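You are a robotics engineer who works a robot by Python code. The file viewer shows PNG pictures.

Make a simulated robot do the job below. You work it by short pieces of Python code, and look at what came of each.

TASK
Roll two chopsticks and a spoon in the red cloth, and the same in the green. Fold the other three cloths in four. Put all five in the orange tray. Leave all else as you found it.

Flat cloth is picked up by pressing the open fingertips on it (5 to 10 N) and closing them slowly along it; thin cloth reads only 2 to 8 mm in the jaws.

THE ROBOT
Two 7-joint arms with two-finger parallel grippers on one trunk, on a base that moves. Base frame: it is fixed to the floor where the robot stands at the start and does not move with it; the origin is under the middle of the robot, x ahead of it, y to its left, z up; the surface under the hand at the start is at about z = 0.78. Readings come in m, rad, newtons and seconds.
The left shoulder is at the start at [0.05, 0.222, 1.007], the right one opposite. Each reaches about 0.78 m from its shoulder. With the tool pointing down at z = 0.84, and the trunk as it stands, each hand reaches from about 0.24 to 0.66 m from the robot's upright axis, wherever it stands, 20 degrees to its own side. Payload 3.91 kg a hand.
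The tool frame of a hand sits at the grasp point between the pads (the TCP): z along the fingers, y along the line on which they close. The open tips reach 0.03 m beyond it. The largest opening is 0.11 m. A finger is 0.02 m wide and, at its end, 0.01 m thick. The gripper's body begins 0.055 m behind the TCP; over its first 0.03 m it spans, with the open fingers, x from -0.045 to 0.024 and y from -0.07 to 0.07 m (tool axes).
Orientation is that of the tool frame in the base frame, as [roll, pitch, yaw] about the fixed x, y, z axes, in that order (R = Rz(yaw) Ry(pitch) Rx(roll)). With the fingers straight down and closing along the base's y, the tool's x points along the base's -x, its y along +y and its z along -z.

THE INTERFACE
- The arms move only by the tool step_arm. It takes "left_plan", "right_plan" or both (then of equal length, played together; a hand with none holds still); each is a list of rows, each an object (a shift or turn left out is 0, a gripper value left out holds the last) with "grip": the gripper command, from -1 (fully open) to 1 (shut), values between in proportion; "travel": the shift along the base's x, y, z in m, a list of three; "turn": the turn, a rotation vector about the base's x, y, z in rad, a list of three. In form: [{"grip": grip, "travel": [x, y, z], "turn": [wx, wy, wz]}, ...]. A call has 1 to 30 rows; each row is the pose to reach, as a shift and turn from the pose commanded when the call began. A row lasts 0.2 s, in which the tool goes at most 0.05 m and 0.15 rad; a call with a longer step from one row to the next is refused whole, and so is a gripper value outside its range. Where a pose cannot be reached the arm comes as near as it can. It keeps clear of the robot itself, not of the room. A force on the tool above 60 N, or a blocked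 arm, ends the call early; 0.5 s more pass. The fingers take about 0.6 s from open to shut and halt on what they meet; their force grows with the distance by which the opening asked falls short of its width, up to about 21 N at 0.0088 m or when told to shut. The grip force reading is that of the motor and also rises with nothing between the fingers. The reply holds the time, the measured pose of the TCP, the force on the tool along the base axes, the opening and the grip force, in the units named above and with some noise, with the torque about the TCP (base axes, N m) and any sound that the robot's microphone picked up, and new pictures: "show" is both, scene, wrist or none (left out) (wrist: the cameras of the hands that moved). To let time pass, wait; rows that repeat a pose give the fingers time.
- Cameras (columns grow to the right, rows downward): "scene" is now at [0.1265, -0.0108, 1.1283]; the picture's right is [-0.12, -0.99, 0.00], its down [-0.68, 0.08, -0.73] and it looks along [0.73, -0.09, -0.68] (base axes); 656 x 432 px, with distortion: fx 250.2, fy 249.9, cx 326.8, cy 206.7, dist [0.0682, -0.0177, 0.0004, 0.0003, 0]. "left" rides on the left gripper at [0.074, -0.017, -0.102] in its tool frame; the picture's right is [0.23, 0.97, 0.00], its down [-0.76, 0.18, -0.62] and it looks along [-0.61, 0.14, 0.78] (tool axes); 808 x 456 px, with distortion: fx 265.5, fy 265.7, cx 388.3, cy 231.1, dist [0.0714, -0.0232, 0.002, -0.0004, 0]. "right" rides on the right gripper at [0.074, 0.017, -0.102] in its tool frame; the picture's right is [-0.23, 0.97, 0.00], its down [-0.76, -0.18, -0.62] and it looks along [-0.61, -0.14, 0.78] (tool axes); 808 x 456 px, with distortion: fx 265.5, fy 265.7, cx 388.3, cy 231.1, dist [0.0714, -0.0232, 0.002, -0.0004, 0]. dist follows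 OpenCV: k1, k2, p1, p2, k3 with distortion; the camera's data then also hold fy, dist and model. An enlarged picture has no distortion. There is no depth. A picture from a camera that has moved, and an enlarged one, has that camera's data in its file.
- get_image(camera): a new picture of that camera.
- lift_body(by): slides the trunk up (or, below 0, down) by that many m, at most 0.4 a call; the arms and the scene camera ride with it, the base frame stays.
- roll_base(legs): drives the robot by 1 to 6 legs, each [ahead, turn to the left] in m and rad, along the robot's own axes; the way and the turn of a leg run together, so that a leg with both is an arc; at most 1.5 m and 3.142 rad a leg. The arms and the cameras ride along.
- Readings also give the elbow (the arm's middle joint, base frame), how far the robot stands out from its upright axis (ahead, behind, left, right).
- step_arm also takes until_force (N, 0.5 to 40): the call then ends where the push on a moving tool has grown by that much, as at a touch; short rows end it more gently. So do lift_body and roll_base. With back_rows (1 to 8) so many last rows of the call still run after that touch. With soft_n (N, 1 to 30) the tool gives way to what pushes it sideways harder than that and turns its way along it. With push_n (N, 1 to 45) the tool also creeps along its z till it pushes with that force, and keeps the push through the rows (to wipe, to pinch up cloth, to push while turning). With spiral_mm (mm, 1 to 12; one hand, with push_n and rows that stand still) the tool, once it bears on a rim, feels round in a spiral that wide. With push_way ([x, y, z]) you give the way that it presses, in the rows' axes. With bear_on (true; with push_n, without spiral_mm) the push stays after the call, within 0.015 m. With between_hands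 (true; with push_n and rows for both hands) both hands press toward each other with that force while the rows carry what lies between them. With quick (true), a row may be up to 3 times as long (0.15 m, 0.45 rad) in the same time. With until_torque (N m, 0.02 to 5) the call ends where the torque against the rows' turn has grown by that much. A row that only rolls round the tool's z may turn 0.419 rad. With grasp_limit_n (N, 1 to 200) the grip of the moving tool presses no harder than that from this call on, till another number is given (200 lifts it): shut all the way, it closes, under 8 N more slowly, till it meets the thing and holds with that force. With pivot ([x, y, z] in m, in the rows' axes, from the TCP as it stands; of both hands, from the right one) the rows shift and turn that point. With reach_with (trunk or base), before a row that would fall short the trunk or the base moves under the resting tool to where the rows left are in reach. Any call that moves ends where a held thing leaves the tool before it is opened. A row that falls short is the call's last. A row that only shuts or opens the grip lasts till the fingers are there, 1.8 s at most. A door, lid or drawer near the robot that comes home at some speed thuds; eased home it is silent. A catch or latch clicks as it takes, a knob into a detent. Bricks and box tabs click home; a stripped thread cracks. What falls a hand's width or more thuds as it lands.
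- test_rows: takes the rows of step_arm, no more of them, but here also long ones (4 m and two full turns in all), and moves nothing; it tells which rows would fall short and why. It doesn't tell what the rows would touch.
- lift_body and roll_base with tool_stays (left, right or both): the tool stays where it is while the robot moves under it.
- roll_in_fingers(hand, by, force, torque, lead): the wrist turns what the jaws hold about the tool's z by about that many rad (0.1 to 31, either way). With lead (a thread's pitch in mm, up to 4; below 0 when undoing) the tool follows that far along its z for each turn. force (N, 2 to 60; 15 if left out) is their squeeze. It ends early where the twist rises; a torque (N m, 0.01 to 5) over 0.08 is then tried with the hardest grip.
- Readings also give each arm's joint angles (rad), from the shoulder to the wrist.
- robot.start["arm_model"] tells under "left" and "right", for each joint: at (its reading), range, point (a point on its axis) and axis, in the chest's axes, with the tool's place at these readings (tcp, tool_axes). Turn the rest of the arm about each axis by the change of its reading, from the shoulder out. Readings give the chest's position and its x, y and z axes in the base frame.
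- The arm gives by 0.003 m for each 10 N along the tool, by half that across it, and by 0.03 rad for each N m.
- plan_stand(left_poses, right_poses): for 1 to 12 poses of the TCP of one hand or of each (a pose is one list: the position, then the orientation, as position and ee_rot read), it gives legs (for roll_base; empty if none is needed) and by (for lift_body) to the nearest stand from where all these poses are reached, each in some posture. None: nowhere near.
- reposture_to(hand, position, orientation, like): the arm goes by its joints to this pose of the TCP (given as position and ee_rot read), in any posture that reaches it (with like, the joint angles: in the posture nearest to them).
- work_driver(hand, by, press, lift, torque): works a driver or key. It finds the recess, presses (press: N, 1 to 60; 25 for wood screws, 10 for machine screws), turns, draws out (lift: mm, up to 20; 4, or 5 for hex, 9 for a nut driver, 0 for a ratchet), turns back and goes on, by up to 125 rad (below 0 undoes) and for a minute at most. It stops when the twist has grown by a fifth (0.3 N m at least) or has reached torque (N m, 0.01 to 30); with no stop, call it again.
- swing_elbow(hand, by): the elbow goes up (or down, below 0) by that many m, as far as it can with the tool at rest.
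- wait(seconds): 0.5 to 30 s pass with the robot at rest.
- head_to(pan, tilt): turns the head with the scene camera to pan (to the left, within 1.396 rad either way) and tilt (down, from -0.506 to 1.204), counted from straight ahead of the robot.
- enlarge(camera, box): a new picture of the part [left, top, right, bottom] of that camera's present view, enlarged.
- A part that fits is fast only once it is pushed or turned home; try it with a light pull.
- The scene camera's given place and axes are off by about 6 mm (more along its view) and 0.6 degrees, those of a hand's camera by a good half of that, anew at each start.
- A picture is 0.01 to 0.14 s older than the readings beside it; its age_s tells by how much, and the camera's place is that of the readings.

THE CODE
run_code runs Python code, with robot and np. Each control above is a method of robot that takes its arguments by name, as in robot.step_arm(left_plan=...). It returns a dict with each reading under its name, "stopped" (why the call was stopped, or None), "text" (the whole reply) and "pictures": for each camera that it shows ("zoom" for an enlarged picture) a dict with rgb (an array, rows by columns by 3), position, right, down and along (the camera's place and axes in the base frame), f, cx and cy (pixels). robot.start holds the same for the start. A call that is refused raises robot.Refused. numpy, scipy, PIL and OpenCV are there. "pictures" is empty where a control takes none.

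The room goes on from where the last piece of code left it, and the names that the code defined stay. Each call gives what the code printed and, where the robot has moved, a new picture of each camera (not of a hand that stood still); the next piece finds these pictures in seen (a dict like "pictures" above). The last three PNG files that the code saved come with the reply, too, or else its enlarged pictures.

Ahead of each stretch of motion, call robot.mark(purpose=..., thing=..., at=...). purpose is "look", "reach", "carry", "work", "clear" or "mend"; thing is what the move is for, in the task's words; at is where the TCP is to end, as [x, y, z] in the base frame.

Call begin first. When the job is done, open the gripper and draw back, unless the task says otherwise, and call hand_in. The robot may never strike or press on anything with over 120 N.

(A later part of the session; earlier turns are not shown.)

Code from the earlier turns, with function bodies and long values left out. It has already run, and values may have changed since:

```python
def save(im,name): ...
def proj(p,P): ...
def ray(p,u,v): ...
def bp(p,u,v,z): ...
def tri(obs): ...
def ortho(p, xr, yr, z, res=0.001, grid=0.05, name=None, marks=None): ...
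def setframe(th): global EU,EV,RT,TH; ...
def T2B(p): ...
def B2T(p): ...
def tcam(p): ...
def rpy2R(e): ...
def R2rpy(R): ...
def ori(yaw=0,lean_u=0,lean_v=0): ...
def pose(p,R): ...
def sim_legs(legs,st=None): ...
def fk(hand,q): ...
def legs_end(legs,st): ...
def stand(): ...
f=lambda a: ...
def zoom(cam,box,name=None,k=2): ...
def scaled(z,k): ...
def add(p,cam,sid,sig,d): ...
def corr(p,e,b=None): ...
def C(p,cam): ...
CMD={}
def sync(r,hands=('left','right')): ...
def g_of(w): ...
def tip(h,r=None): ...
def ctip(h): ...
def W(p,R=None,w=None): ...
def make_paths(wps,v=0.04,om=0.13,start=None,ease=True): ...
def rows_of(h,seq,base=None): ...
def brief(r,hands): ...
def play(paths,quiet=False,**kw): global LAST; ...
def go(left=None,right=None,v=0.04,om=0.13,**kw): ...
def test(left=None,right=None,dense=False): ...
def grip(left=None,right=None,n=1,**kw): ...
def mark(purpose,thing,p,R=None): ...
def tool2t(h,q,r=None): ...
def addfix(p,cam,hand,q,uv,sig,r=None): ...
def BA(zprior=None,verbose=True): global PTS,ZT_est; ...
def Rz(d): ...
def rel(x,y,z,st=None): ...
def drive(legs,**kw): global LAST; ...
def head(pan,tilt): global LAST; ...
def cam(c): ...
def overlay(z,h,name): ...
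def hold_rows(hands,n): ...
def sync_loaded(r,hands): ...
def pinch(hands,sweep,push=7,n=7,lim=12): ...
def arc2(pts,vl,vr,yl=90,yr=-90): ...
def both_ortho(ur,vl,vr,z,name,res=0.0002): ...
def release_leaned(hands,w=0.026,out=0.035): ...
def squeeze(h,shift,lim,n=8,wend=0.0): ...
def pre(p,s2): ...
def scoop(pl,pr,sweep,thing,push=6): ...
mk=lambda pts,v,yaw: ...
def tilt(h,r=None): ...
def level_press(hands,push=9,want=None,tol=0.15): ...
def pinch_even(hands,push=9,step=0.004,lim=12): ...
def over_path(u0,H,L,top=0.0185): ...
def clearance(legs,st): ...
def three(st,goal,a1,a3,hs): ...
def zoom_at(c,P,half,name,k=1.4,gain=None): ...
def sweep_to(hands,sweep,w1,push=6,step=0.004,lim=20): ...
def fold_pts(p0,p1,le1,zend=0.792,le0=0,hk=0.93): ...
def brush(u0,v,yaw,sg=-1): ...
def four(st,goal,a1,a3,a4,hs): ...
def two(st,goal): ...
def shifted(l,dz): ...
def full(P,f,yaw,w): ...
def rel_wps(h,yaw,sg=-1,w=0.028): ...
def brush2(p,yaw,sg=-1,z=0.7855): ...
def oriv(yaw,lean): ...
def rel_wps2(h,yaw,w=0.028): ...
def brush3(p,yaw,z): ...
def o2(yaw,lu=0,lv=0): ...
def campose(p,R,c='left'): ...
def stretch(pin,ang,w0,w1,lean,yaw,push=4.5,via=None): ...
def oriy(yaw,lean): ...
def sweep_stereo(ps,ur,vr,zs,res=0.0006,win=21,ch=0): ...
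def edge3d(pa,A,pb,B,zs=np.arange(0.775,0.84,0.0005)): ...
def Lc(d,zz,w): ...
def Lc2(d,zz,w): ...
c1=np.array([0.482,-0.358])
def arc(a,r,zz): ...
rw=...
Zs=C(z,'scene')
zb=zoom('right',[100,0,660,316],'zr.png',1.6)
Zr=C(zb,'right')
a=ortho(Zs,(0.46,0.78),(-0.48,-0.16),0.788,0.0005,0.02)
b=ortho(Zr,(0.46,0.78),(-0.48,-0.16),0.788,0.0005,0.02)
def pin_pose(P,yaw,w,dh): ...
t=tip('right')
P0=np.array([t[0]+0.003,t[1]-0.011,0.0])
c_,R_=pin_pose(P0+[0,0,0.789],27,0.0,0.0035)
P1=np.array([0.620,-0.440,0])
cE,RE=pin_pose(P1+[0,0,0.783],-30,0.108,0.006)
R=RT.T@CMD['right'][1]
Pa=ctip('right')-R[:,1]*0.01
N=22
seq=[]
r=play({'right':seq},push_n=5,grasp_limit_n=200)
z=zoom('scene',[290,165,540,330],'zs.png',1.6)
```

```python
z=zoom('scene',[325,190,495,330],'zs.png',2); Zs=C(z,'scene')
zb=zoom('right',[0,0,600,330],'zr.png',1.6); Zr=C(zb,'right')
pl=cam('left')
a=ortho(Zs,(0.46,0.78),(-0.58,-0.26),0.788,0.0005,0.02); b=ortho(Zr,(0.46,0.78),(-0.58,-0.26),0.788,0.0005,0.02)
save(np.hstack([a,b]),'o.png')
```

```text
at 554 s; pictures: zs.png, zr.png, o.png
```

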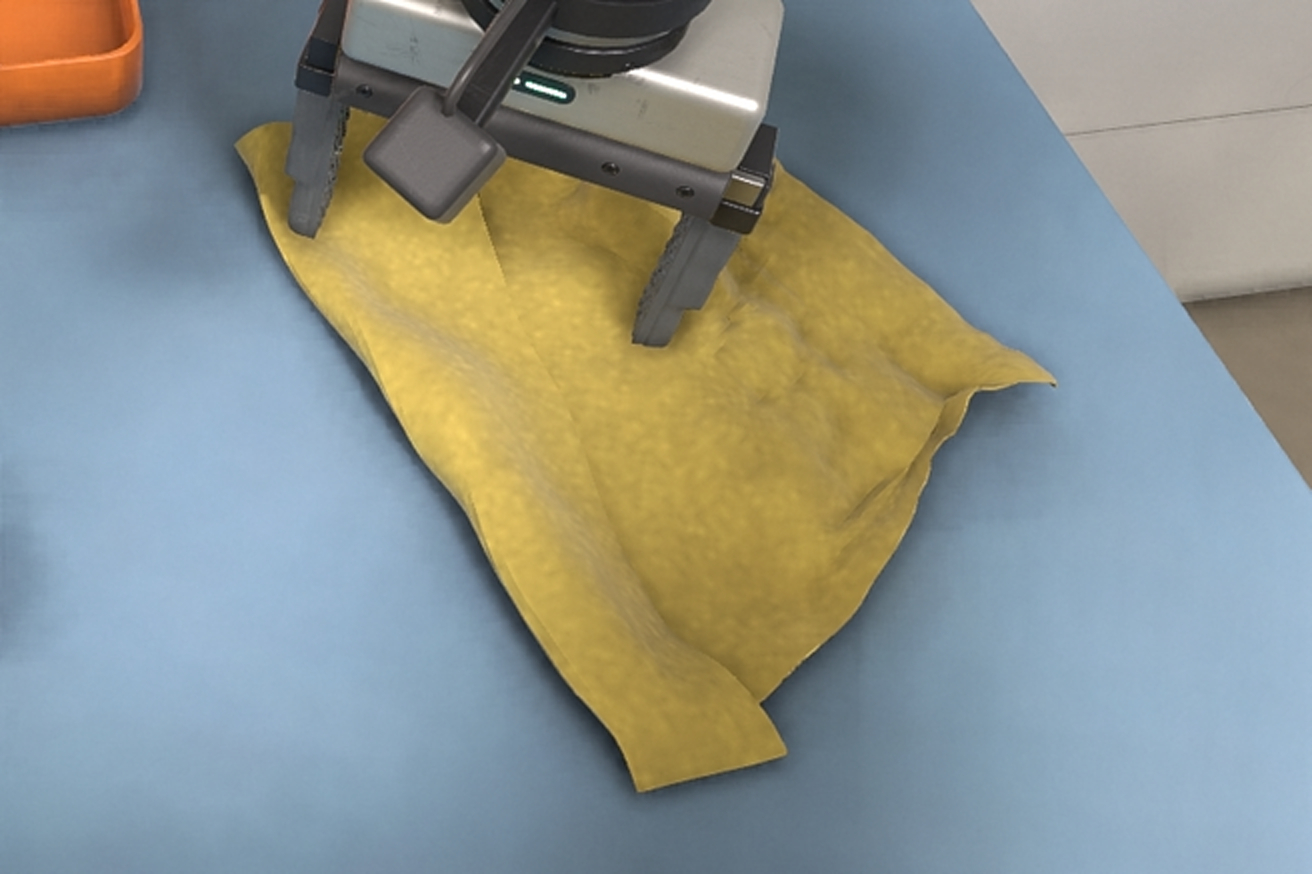

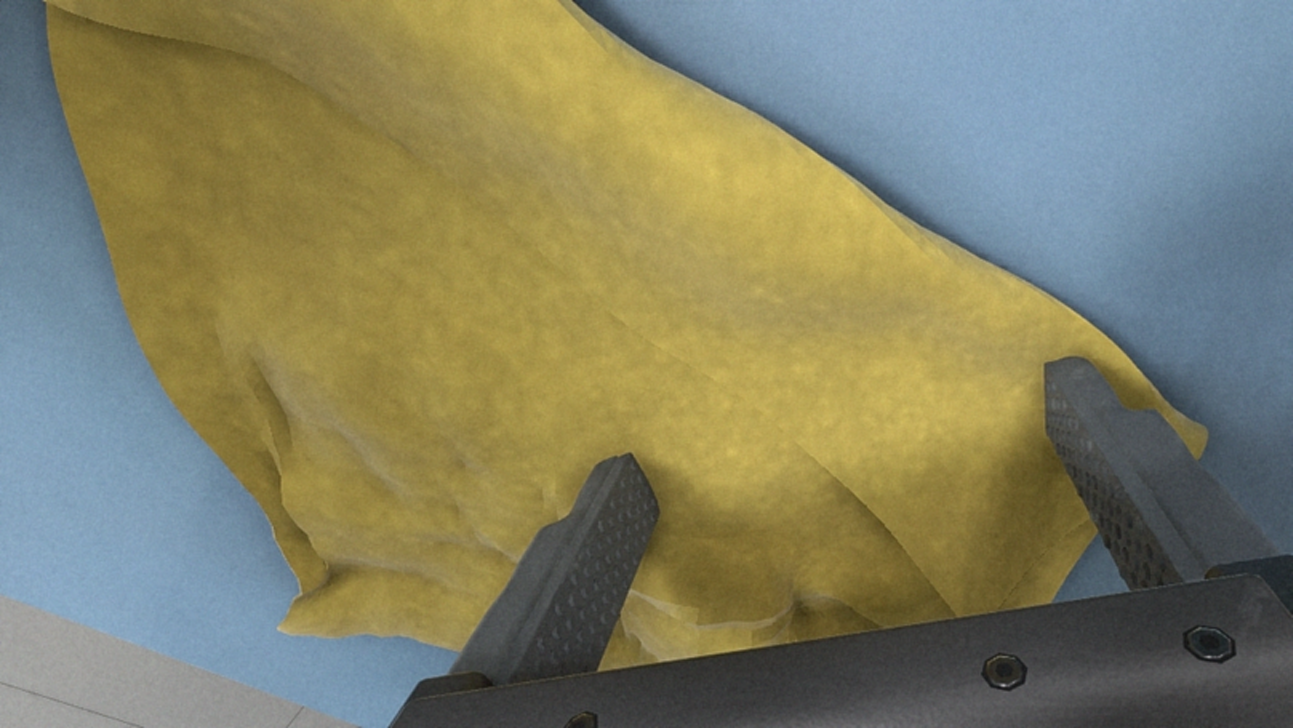

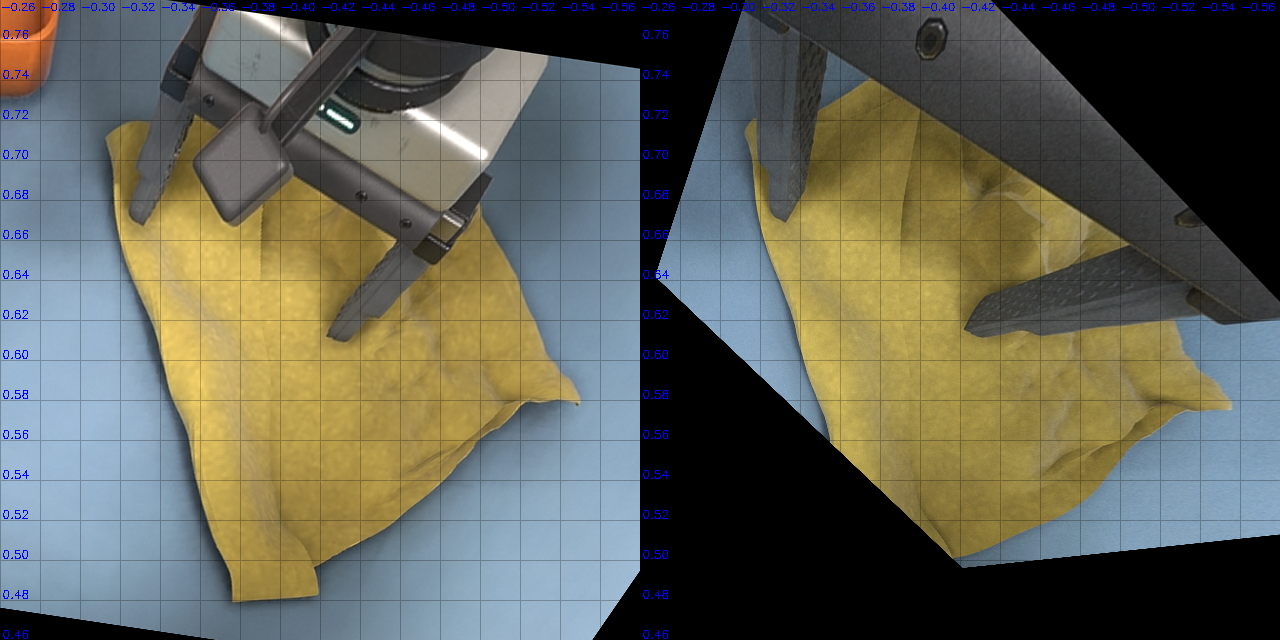

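```python
t=tip('right'); Pn=np.array([0.527,-0.438,0])
c_,R_=pin_pose(Pn+[0,0,0.7835],14,0.0,0.002)
rw=[W(t+[-0.005,0,0.035],None,0.10),W([0.56,-0.425,0.83],oriv(0,4),0.03),W(c_+[0,-0.003,0.028],R_,0.0),W(c_+[0,0,0.003])]
mark('mend','yellow cloth',c_,R_)
if test(right=rw):
    go(right=rw,v=[0.025,0.03,0.02,0.012])
    zb=zoom('right',[200,30,640,280],'zr.png',1.4); z=zoom('scene',[325,190,495,330],'zs.png',1.6)
```

```text
every row is in reach
right tip [ 0.5245 -0.4282  0.7879] F [0.4 0.1 1.7] open 0.0 gf 16.7 q [ 1.72  0.92 -2.14  2.23 -1.71  1.08 -2.24]
  | right joints allow a turn about the tool's z of: [5.236, -0.698]
at 557 s; pictures: scene, right, zr.png, zs.png
```

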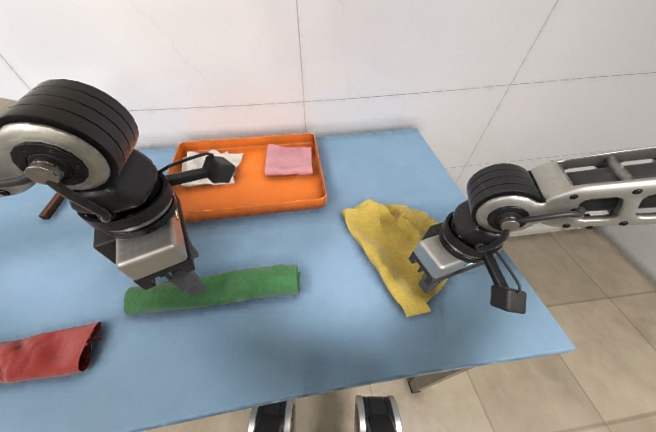

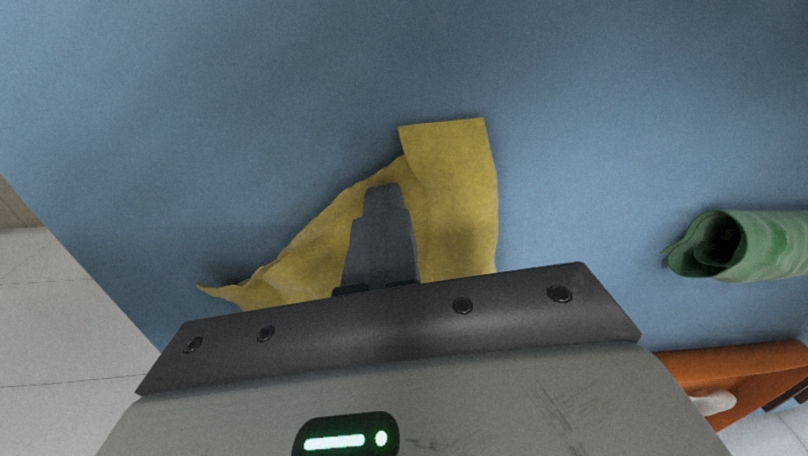

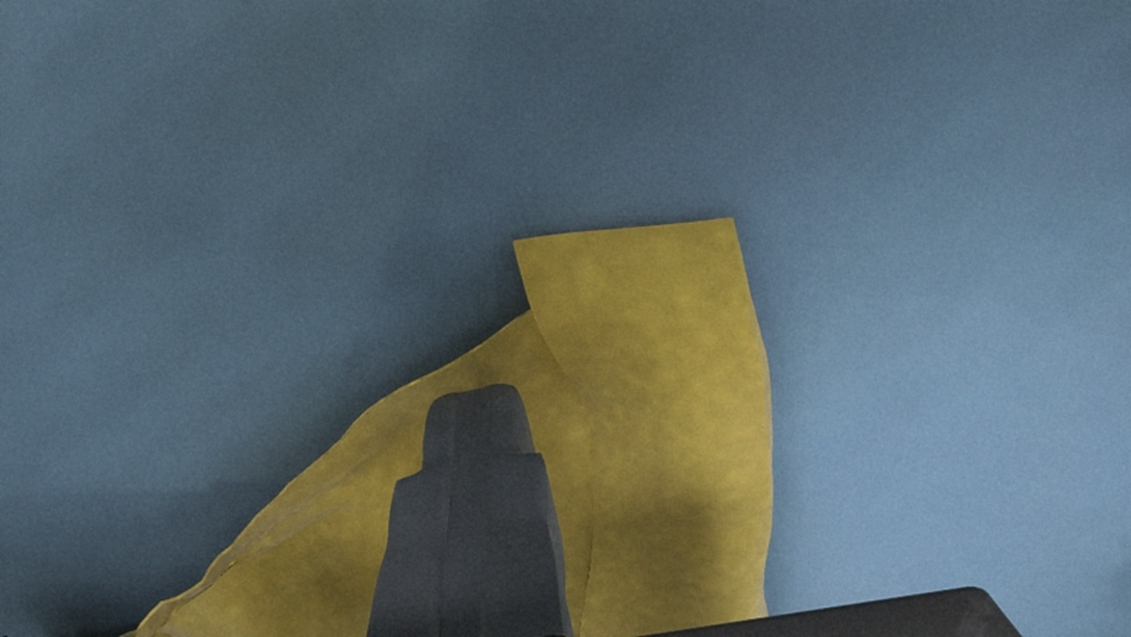

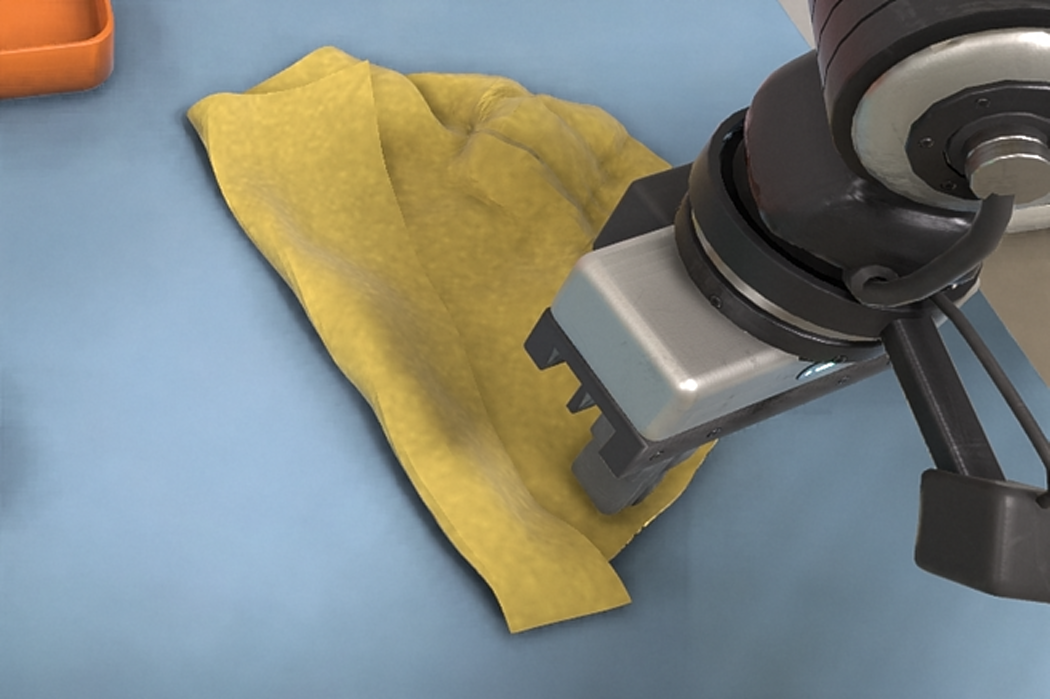

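```python
Zs,Zr=C(z,'scene'),C(zb,'right')
print(tri([(Zs,631,602),(Zr,514,241)]),tri([(Zs,511,632),(Zr,733,219)]))
e=edge3d(Zr,[(522,278),(531,311),(545,343),(562,368),(585,420),(592,480),(592,550),(586,600)],Zs,[(631,602),(622,578),(608,560),(588,540),(560,520),(535,495),(515,460),(495,420),(478,380),(460,330),(430,280)])
e=edge3d(Zr,[(745,275),(762,340),(772,400),(772,500)],Zs,[(511,632),(500,600),(470,560),(440,520),(410,470),(385,430)])
```

```text
(array([ 0.48526045, -0.42108625,  0.78309514]), array([0.0011, 0.0011])) (array([ 0.48178977, -0.37770727,  0.78325516]), array([0.0011, 0.0011]))
(522, 278) [ 0.4929 -0.4195  0.7855] 0.0001
(531, 311) [ 0.5    -0.4172  0.7845] 0.0001
(545, 343) [ 0.5077 -0.4136  0.783 ] 0.0001
(562, 368) [ 0.5144 -0.4091  0.7815] 0.0
(585, 420) [ 0.5278 -0.4027  0.7815] 0.0002
(592, 480) [ 0.544  -0.3997  0.783 ] 0.0
(592, 550) [ 0.5659 -0.3977  0.784 ] 0.0001
(586, 600) [ 0.5841 -0.3976  0.784 ] 0.0
(745, 275) [ 0.4924 -0.3747  0.788 ] 0.0002
(762, 340) [ 0.5053 -0.369   0.7905] 0.0001
(772, 400) [ 0.5193 -0.3633  0.791 ] 0.0001
(772, 500) [ 0.5466 -0.3563  0.7915] 0.0002
at 557 s; pictures: none, as the robot has not moved
```

```python
t=tip('right'); Pa=np.array([0.526,-0.436,0.7828])
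c_,R_=pin_pose(Pa,14,0.004,0.0012)
mark('mend','yellow cloth',pin_pose(Pa,14,0.108,0.0012)[0],R_)
go(right=[W(c_,R_,0.004)],v=0.004,quiet=True)
r=play(hold_rows(['right'],3),push_n=6); sync_loaded(r,['right'])
R=RT.T@CMD['right'][1]; wa=r['right_opening']; Pa=ctip('right')-R[:,1]*(0.01+wa/2); print(Pa,tilt('right'))
seq=[]
for w in list(np.linspace(wa,0.108,17)[1:])+[0.108]:
    c,Rk=pin_pose(Pa,14,w,0.0013); seq.append((T2B(c)-0.03*Rk[:,2],Rk,g_of(w)))
r=play({'right':seq},push_n=6); sync_loaded(r,['right'])
zb=zoom('right',[200,30,640,280],'zr.png',1.4); z=zoom('scene',[325,190,495,330],'zs.png',1.6)
```

```text
right tip [ 0.5232 -0.4242  0.7819] F [ 1.6 -1.3  8.9] open 0.0042 gf 0.2 q [ 1.7   0.87 -2.14  2.24 -1.76  1.1  -2.16]
  | right joints allow a turn about the tool's z of: [5.236, -0.873]
[ 0.52609017 -0.43587881  0.77843193] [-0.98  3.45]
right tip [ 0.5113 -0.3747  0.7812] F [ 2.2 -3.5  7.7] open 0.1081 gf 0.2 q [ 1.66  0.65 -2.09  2.27 -1.83  1.17 -1.89]
  | right joints allow a turn about the tool's z of: [5.061, -1.222]
at 563 s; pictures: scene, right, zr.png, zs.png
```

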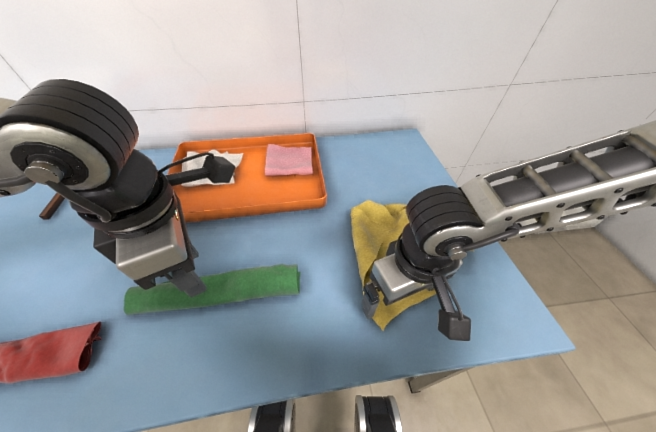

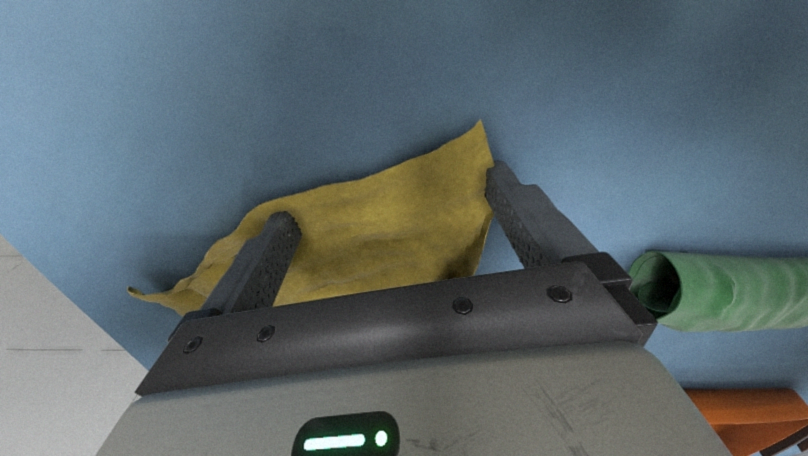

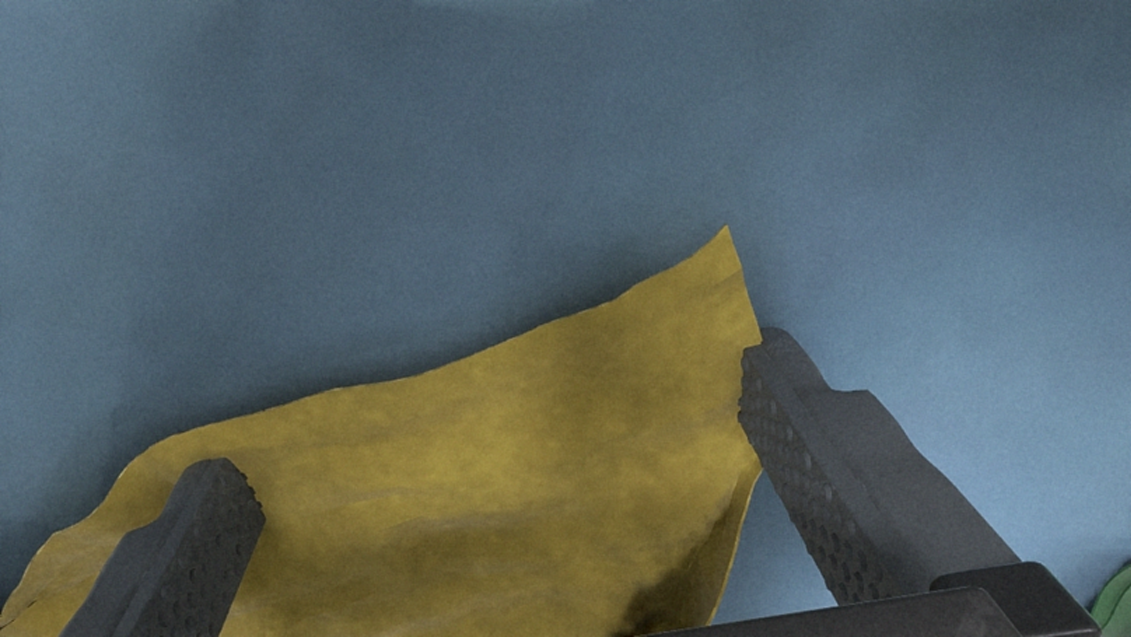

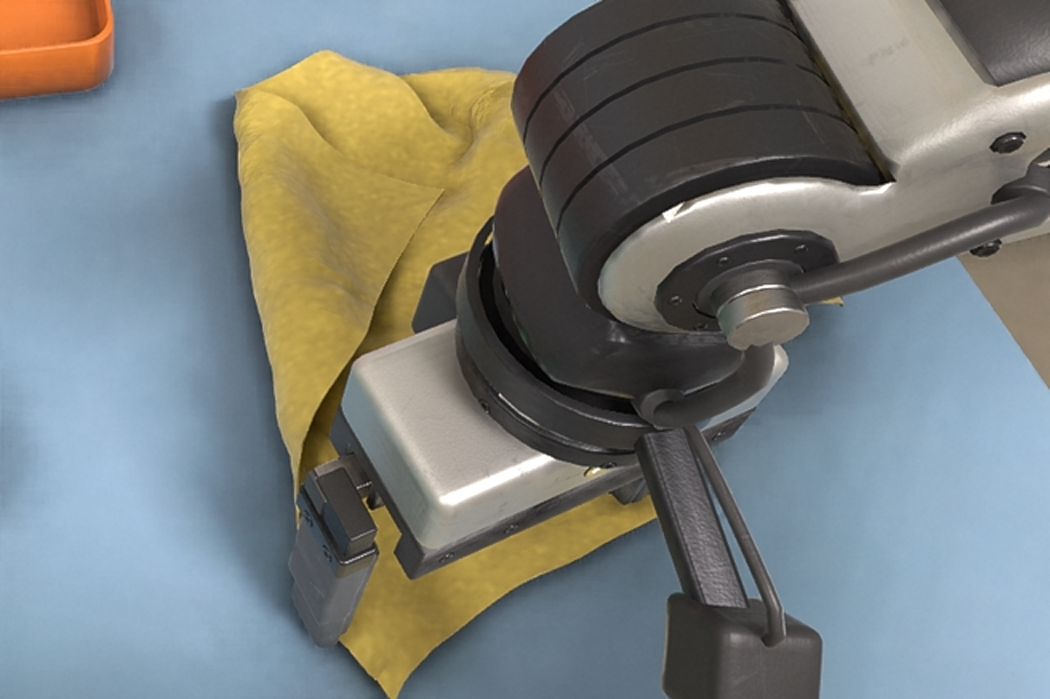

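```python
pr=cam('right'); Zr=C(zb,'right'); Zs=C(z,'scene')
print(tri([(Zs,393,698),(Zr,727,225)]))
print(tri([(Zs,843,303),(pr,128,288)]))
ortho(pr,(0.42,0.66),(-0.60,-0.28),0.785,0.0003,0.02,'o.png');
```

```text
(array([ 0.46564075, -0.33186401,  0.78869213]), array([0.0003, 0.0003]))
(array([ 0.57773427, -0.54565556,  0.79164495]), array([0.0005, 0.0005]))
at 563 s; pictures: o.png
```

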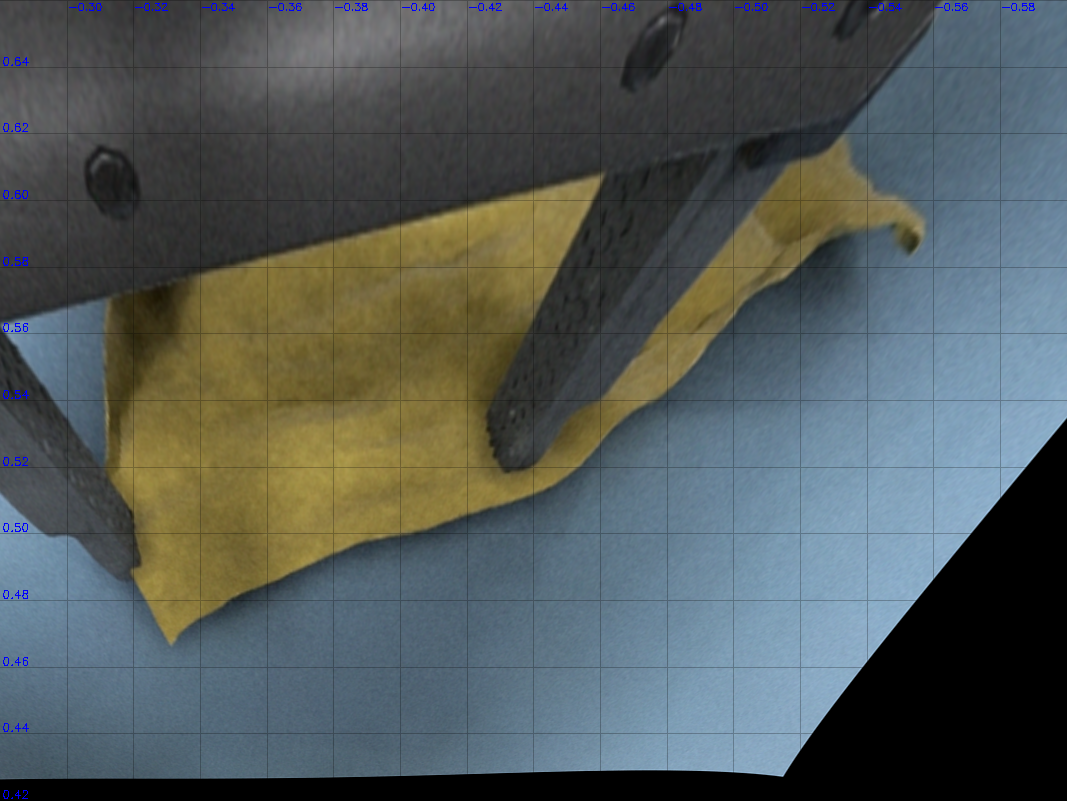

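```python
ang=27.7; n_=np.array([np.cos(np.radians(ang)),np.sin(np.radians(ang)),0]); d_=np.array([n_[1],-n_[0],0])
RLy=oriv(90+ang,-0.7); RRy=oriv(-90+ang,0.7)
eL=np.array([0.476,-0.347,0]); eR=np.array([0.577,-0.528,0])
cL=eL+n_*0.0205; cR=eR+n_*0.0205; print(np.linalg.norm(cL-cR))
t=tip('right'); tl=ctip('left')
rw=[W(t+[0,0,0.03],None,0.108),W([0.55,-0.46,0.845],oriv(-25,1),0.075),W(cR+[0,0,0.835],RRy,0.047),W(cR+[0,0,0.815])]
lw=[W(tl+[-0.003,-0.02,0],None,0.047),W([0.535,-0.17,0.875],oriv(114,0)),W(cL+[0,0.03,0.84],RLy),W(cL+[0,0,0.815])]
mark('reach','yellow cloth',cL+[0,0,0.782],RLy)
if test(left=lw,right=rw):
    go(left=lw,right=rw,v=[0.02,0.04,0.04,0.025])
    print(tilt('left'),tilt('right'))
    a=ortho(cam('left'),(0.44,0.56),(-0.40,-0.28),0.784,0.0002,0.01); b=ortho(cam('right'),(0.53,0.65),(-0.58,-0.46),0.786,0.0002,0.01); save(np.hstack([a,b]),'o.png')
```

```text
0.20727276714513176
every row is in reach
left tip [ 0.4931 -0.3378  0.8156] F [-0.8 -0.1  2.1] open 0.0473 gf 0.0 q [ 1.35 -0.06 -1.64  1.82 -1.8   1.58  0.94]
right tip [ 0.5947 -0.5181  0.8144] F [1.8 1.1 0.1] open 0.0473 gf 0.0 q [ 1.77  1.02 -2.06  1.98 -1.61  1.21 -1.26]
  | left joints allow a turn about the tool's z of: [3.84, -2.269] / right joints allow a turn about the tool's z of: [4.189, -1.745]
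[0.89 0.72] [1.17 0.81]
Traceback (most recent call last):
  File "code202", line 12, in <module>
    a=ortho(cam('left'),(0.44,0.56),(-0.40,-0.28),0.784,0.0002,0.01); b=ortho(cam('right'),(0.53,0.65),(-0.58,-0.46),0.786,0.0002,0.01); save(np.hstack([a,b]),'o.png')
                                                                                                                                              ~~~~~~~~~^^^^^^^
ValueError: all the input array dimensions except for the concatenation axis must match exactly, but along dimension 0, the array at index 0 has size 601 and the array at index 1 has size 600
at 566 s; pictures: scene, right, left
```

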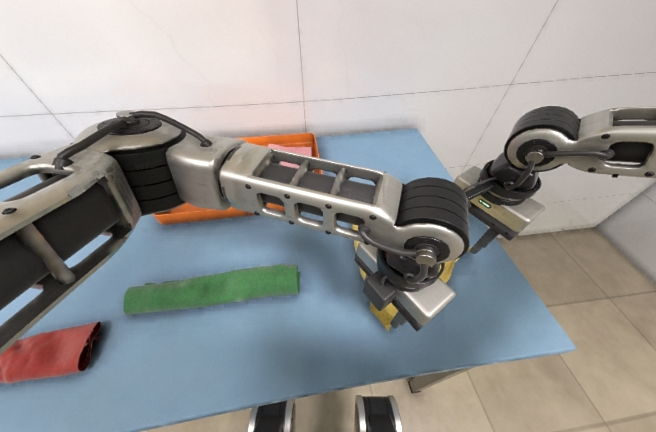

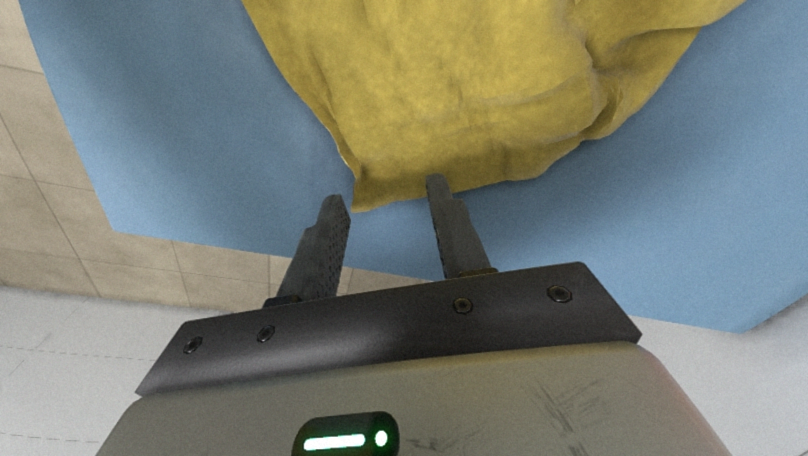

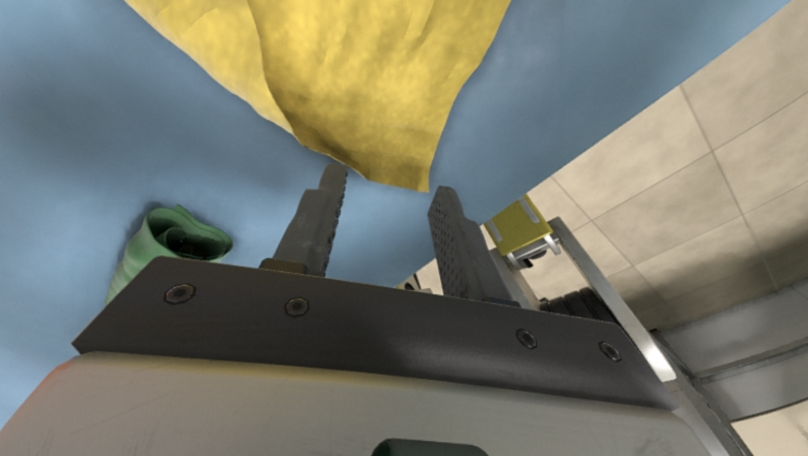

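```python
def footprints(c,R,w,z):
    Rt=RT.T@R; x=Rt[:,0].copy(); y=Rt[:,1].copy(); x[2]=0;y[2]=0; out=[]
    for s in (-1,1):
        for a in (0,0.01):
            for b in (-0.009,0.009): out.append(np.array([c[0],c[1],z])+y*s*(w/2+a)+x*b)
    return out
def show_feet(h,c,R,w,z=0.784,half=0.06,res=0.0002):
    im=ortho(cam(h),(c[0]-half,c[0]+half),(c[1]-half,c[1]+half),z,res,0.01,marks=footprints(c,R,w,z)); n=int(2*half/res)-1
    return im[:n,:n]
save(np.hstack([show_feet('left',cL,RLy,0.047),show_feet('right',cR,RRy,0.047,0.787)]),'o.png')
zl=zoom('left',[220,20,540,220],'zl.png',1.2); zb=zoom('right',[260,60,580,260],'zr.png',1.2)
```

```text
at 566 s; pictures: o.png, zl.png, zr.png
```

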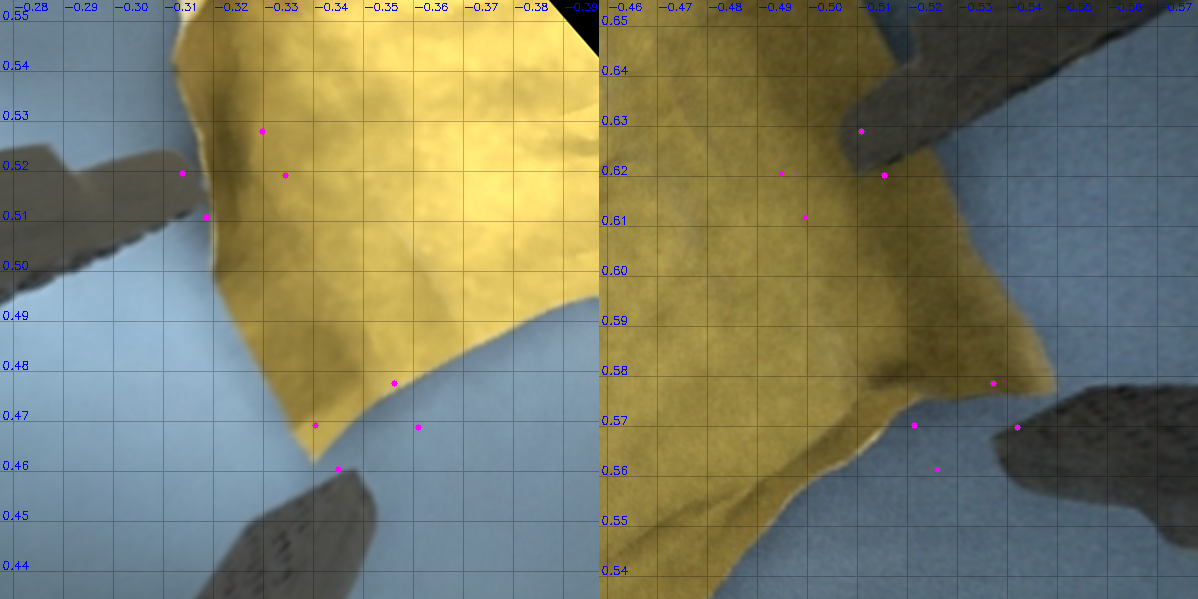

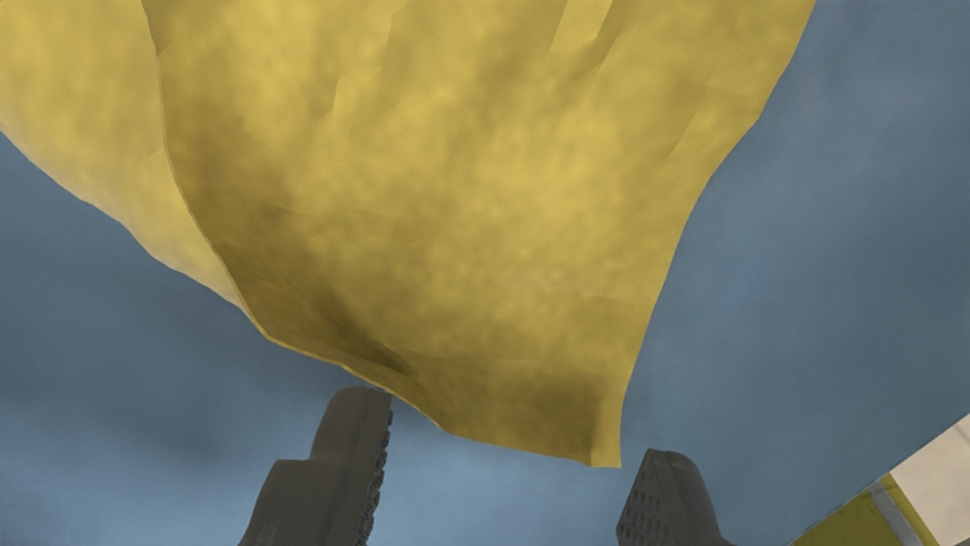

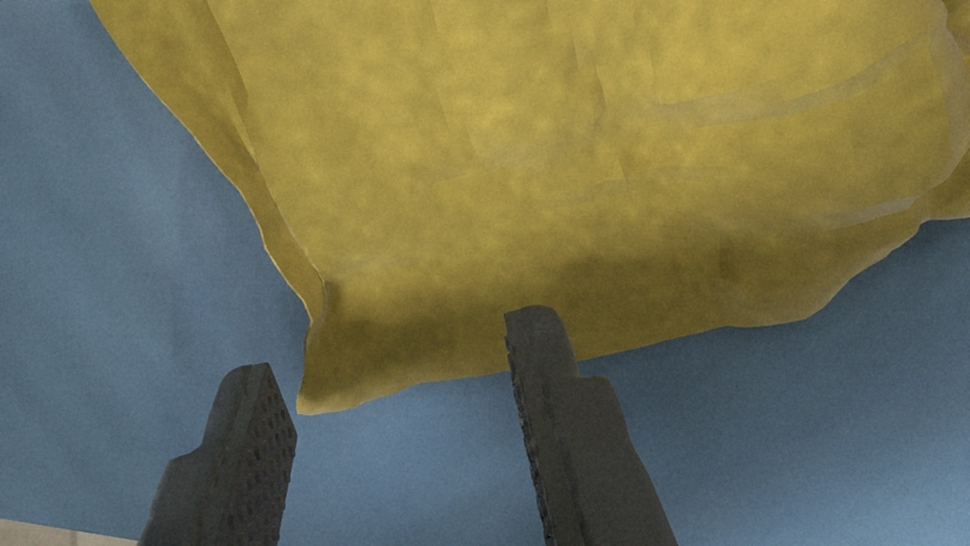

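```python
cL=n_*0.272+d_*0.534; cR=n_*0.276+d_*0.739; print(cL,cR)
RLy=oriv(90+ang,-0.4); RRy=oriv(-90+ang,0.1)
H=['left','right']
mark('reach','yellow cloth',cL+[0,0,0.782],RLy)
go(left=[W(cL+[0.001,0,0.795],RLy,0.043),W(cL+[0.001,0,0.7825])],right=[W(cR+[0,0,0.795],RRy,0.043),W(cR+[0,0,0.783])],v=[0.015,0.007],quiet=True)
r=play(hold_rows(H,4),push_n=6); sync_loaded(r,H); print(tilt('left'),tilt('right'))
sweep_to(H,n_,0.022); r=sweep_to(H,n_,0.0,lim=14)
zl=zoom('left',[220,20,540,220],'zl.png',1.2); zb=zoom('right',[260,60,580,260],'zr.png',1.2)
```

```text
[ 0.48905272 -0.34636316  0.        ] [ 0.58788691 -0.52600948  0.        ]
left tip [ 0.4888 -0.3466  0.781 ] F [0.3 0.9 6.1] open 0.0434 gf 0.1 q [ 1.3  -0.09 -1.71  1.75 -1.86  1.53  0.92]
right tip [ 0.588  -0.5249  0.7807] F [1.1 0.8 6.1] open 0.0431 gf 0.1 q [ 1.69  1.02 -2.09  1.96 -1.68  1.15 -1.25]
  | left joints allow a turn about the tool's z of: [3.84, -2.269] / right joints allow a turn about the tool's z of: [4.189, -1.745]
[0.5  0.72] [0.99 0.52]
left tip [ 0.4976 -0.3422  0.7812] F [-1.  -0.9  5. ] open 0.0216 gf 0.1 q [ 1.3  -0.06 -1.71  1.76 -1.86  1.52  0.9 ]
right tip [ 0.5973 -0.5204  0.7809] F [-0.6  0.7  6.4] open 0.0216 gf 0.0 q [ 1.68  0.99 -2.07  1.93 -1.66  1.15 -1.26]
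  | left joints allow a turn about the tool's z of: [3.84, -2.269] / right joints allow a turn about the tool's z of: [4.189, -1.745]
left tip [ 0.5059 -0.3383  0.7814] F [-1.1 -1.   6.4] open 0.002 gf 14.0 q [ 1.31 -0.04 -1.7   1.76 -1.86  1.51  0.88]
right tip [ 0.6052 -0.5158  0.7819] F [-0.8 -0.6  5.3] open 0.0031 gf 12.2 q [ 1.68  0.96 -2.06  1.9  -1.64  1.16 -1.26]
  | left joints allow a turn about the tool's z of: [3.84, -2.443] / right joints allow a turn about the tool's z of: [4.189, -1.745]
at 572 s; pictures: scene, right, left, zl.png, zr.png
```

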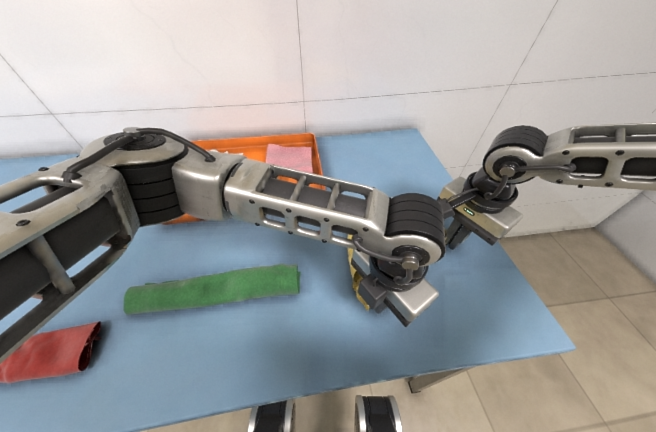

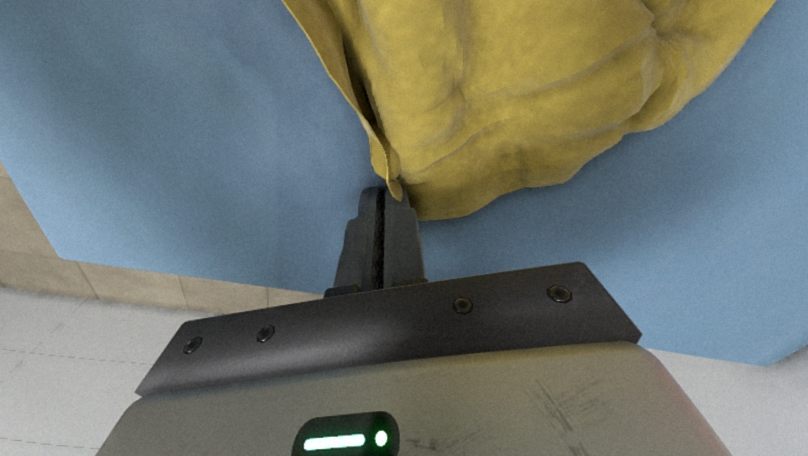

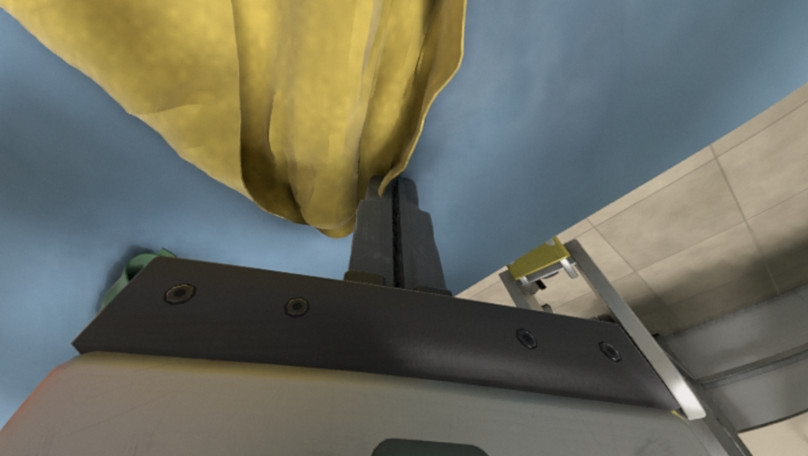

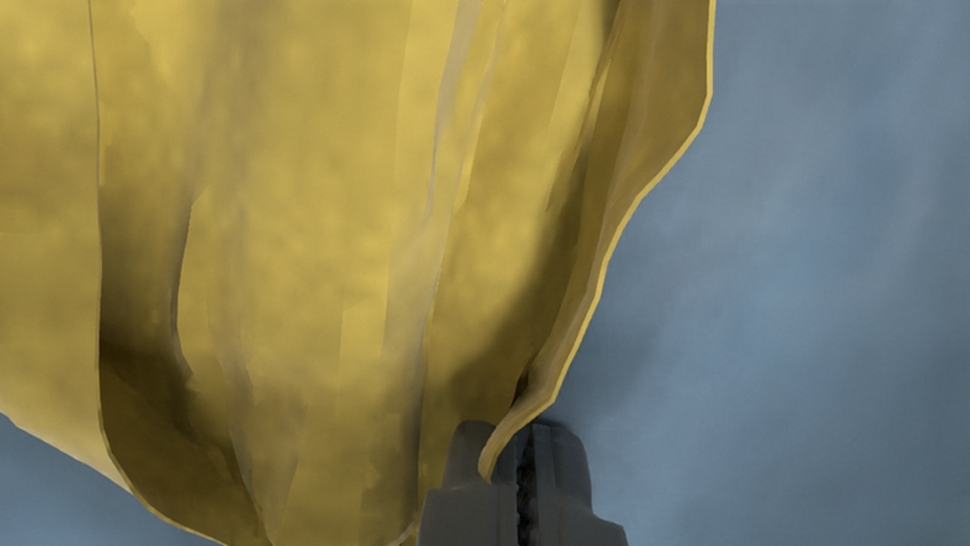

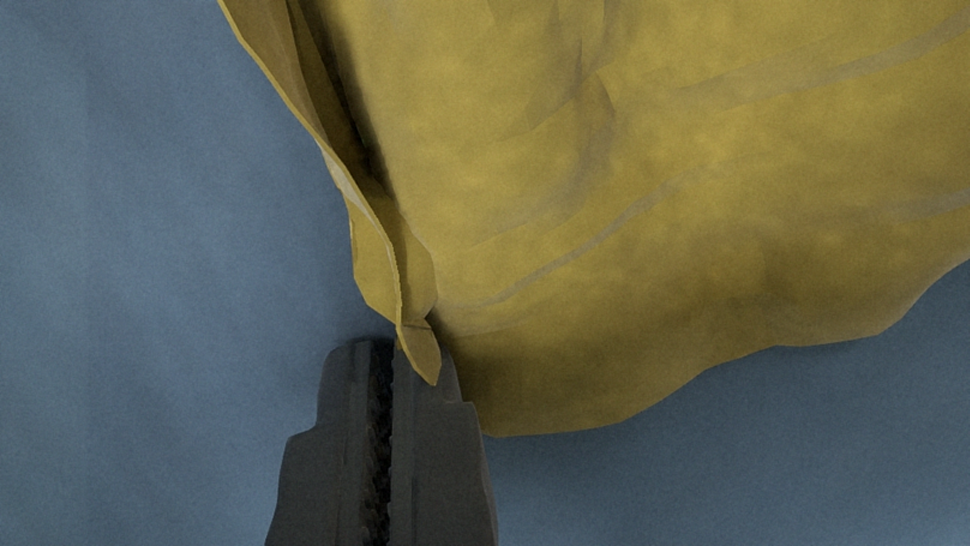

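```python
def pair(c,a,s,lean=0):
    a_=np.radians(a); d=np.array([np.sin(a_),-np.cos(a_),0]); c=np.array(c,float)
    return W(c-d*s/2,oriv(90+a,-lean)),W(c+d*s/2,oriv(-90+a,lean))
c0=(ctip('left')+ctip('right'))/2; s0=np.linalg.norm(ctip('left')-ctip('right')); a0=np.degrees(np.arctan2(*( (ctip('right')-ctip('left'))[:2]*[1,-1]))); print(c0,s0,a0)
ws=[pair(c0+[0.004,0,0.03],a0-1,0.206),pair([0.60,-0.42,0.89],18,0.209),pair([0.65,-0.412,0.965],6,0.21),pair([0.68,-0.41,1.005],0,0.21)]
lw=[w[0] for w in ws]; rw=[w[1] for w in ws]
mark('work','yellow cloth',lw[-1][0],lw[-1][1])
if test(left=lw,right=rw):
    go(left=lw,right=rw,v=[0.015,0.03,0.03,0.02])
    z=zoom('scene',[300,100,540,320],'zs.png',1.6)
```

```text
[ 0.55558823 -0.42703933  0.77989661] 0.20335833206936266 29.229334784809183
every row is in reach
left tip [ 0.6812 -0.3039  1.0047] F [-0.2 -1.5  0.7] open 0.0017 gf 13.7 q [ 1.78  0.08 -1.46  1.29 -1.4   1.76 -0.19]
right tip [ 0.6799 -0.5152  1.0037] F [ 3.  -0.4 -0.2] open 0.002 gf 11.6 q [ 2.03  0.77 -1.85  1.53 -1.25  1.63 -1.  ]
  | left joints allow a turn about the tool's z of: [2.793, -3.665] / right joints allow a turn about the tool's z of: [4.189, -1.92]
at 576 s; pictures: scene, right, left, zs.png
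```

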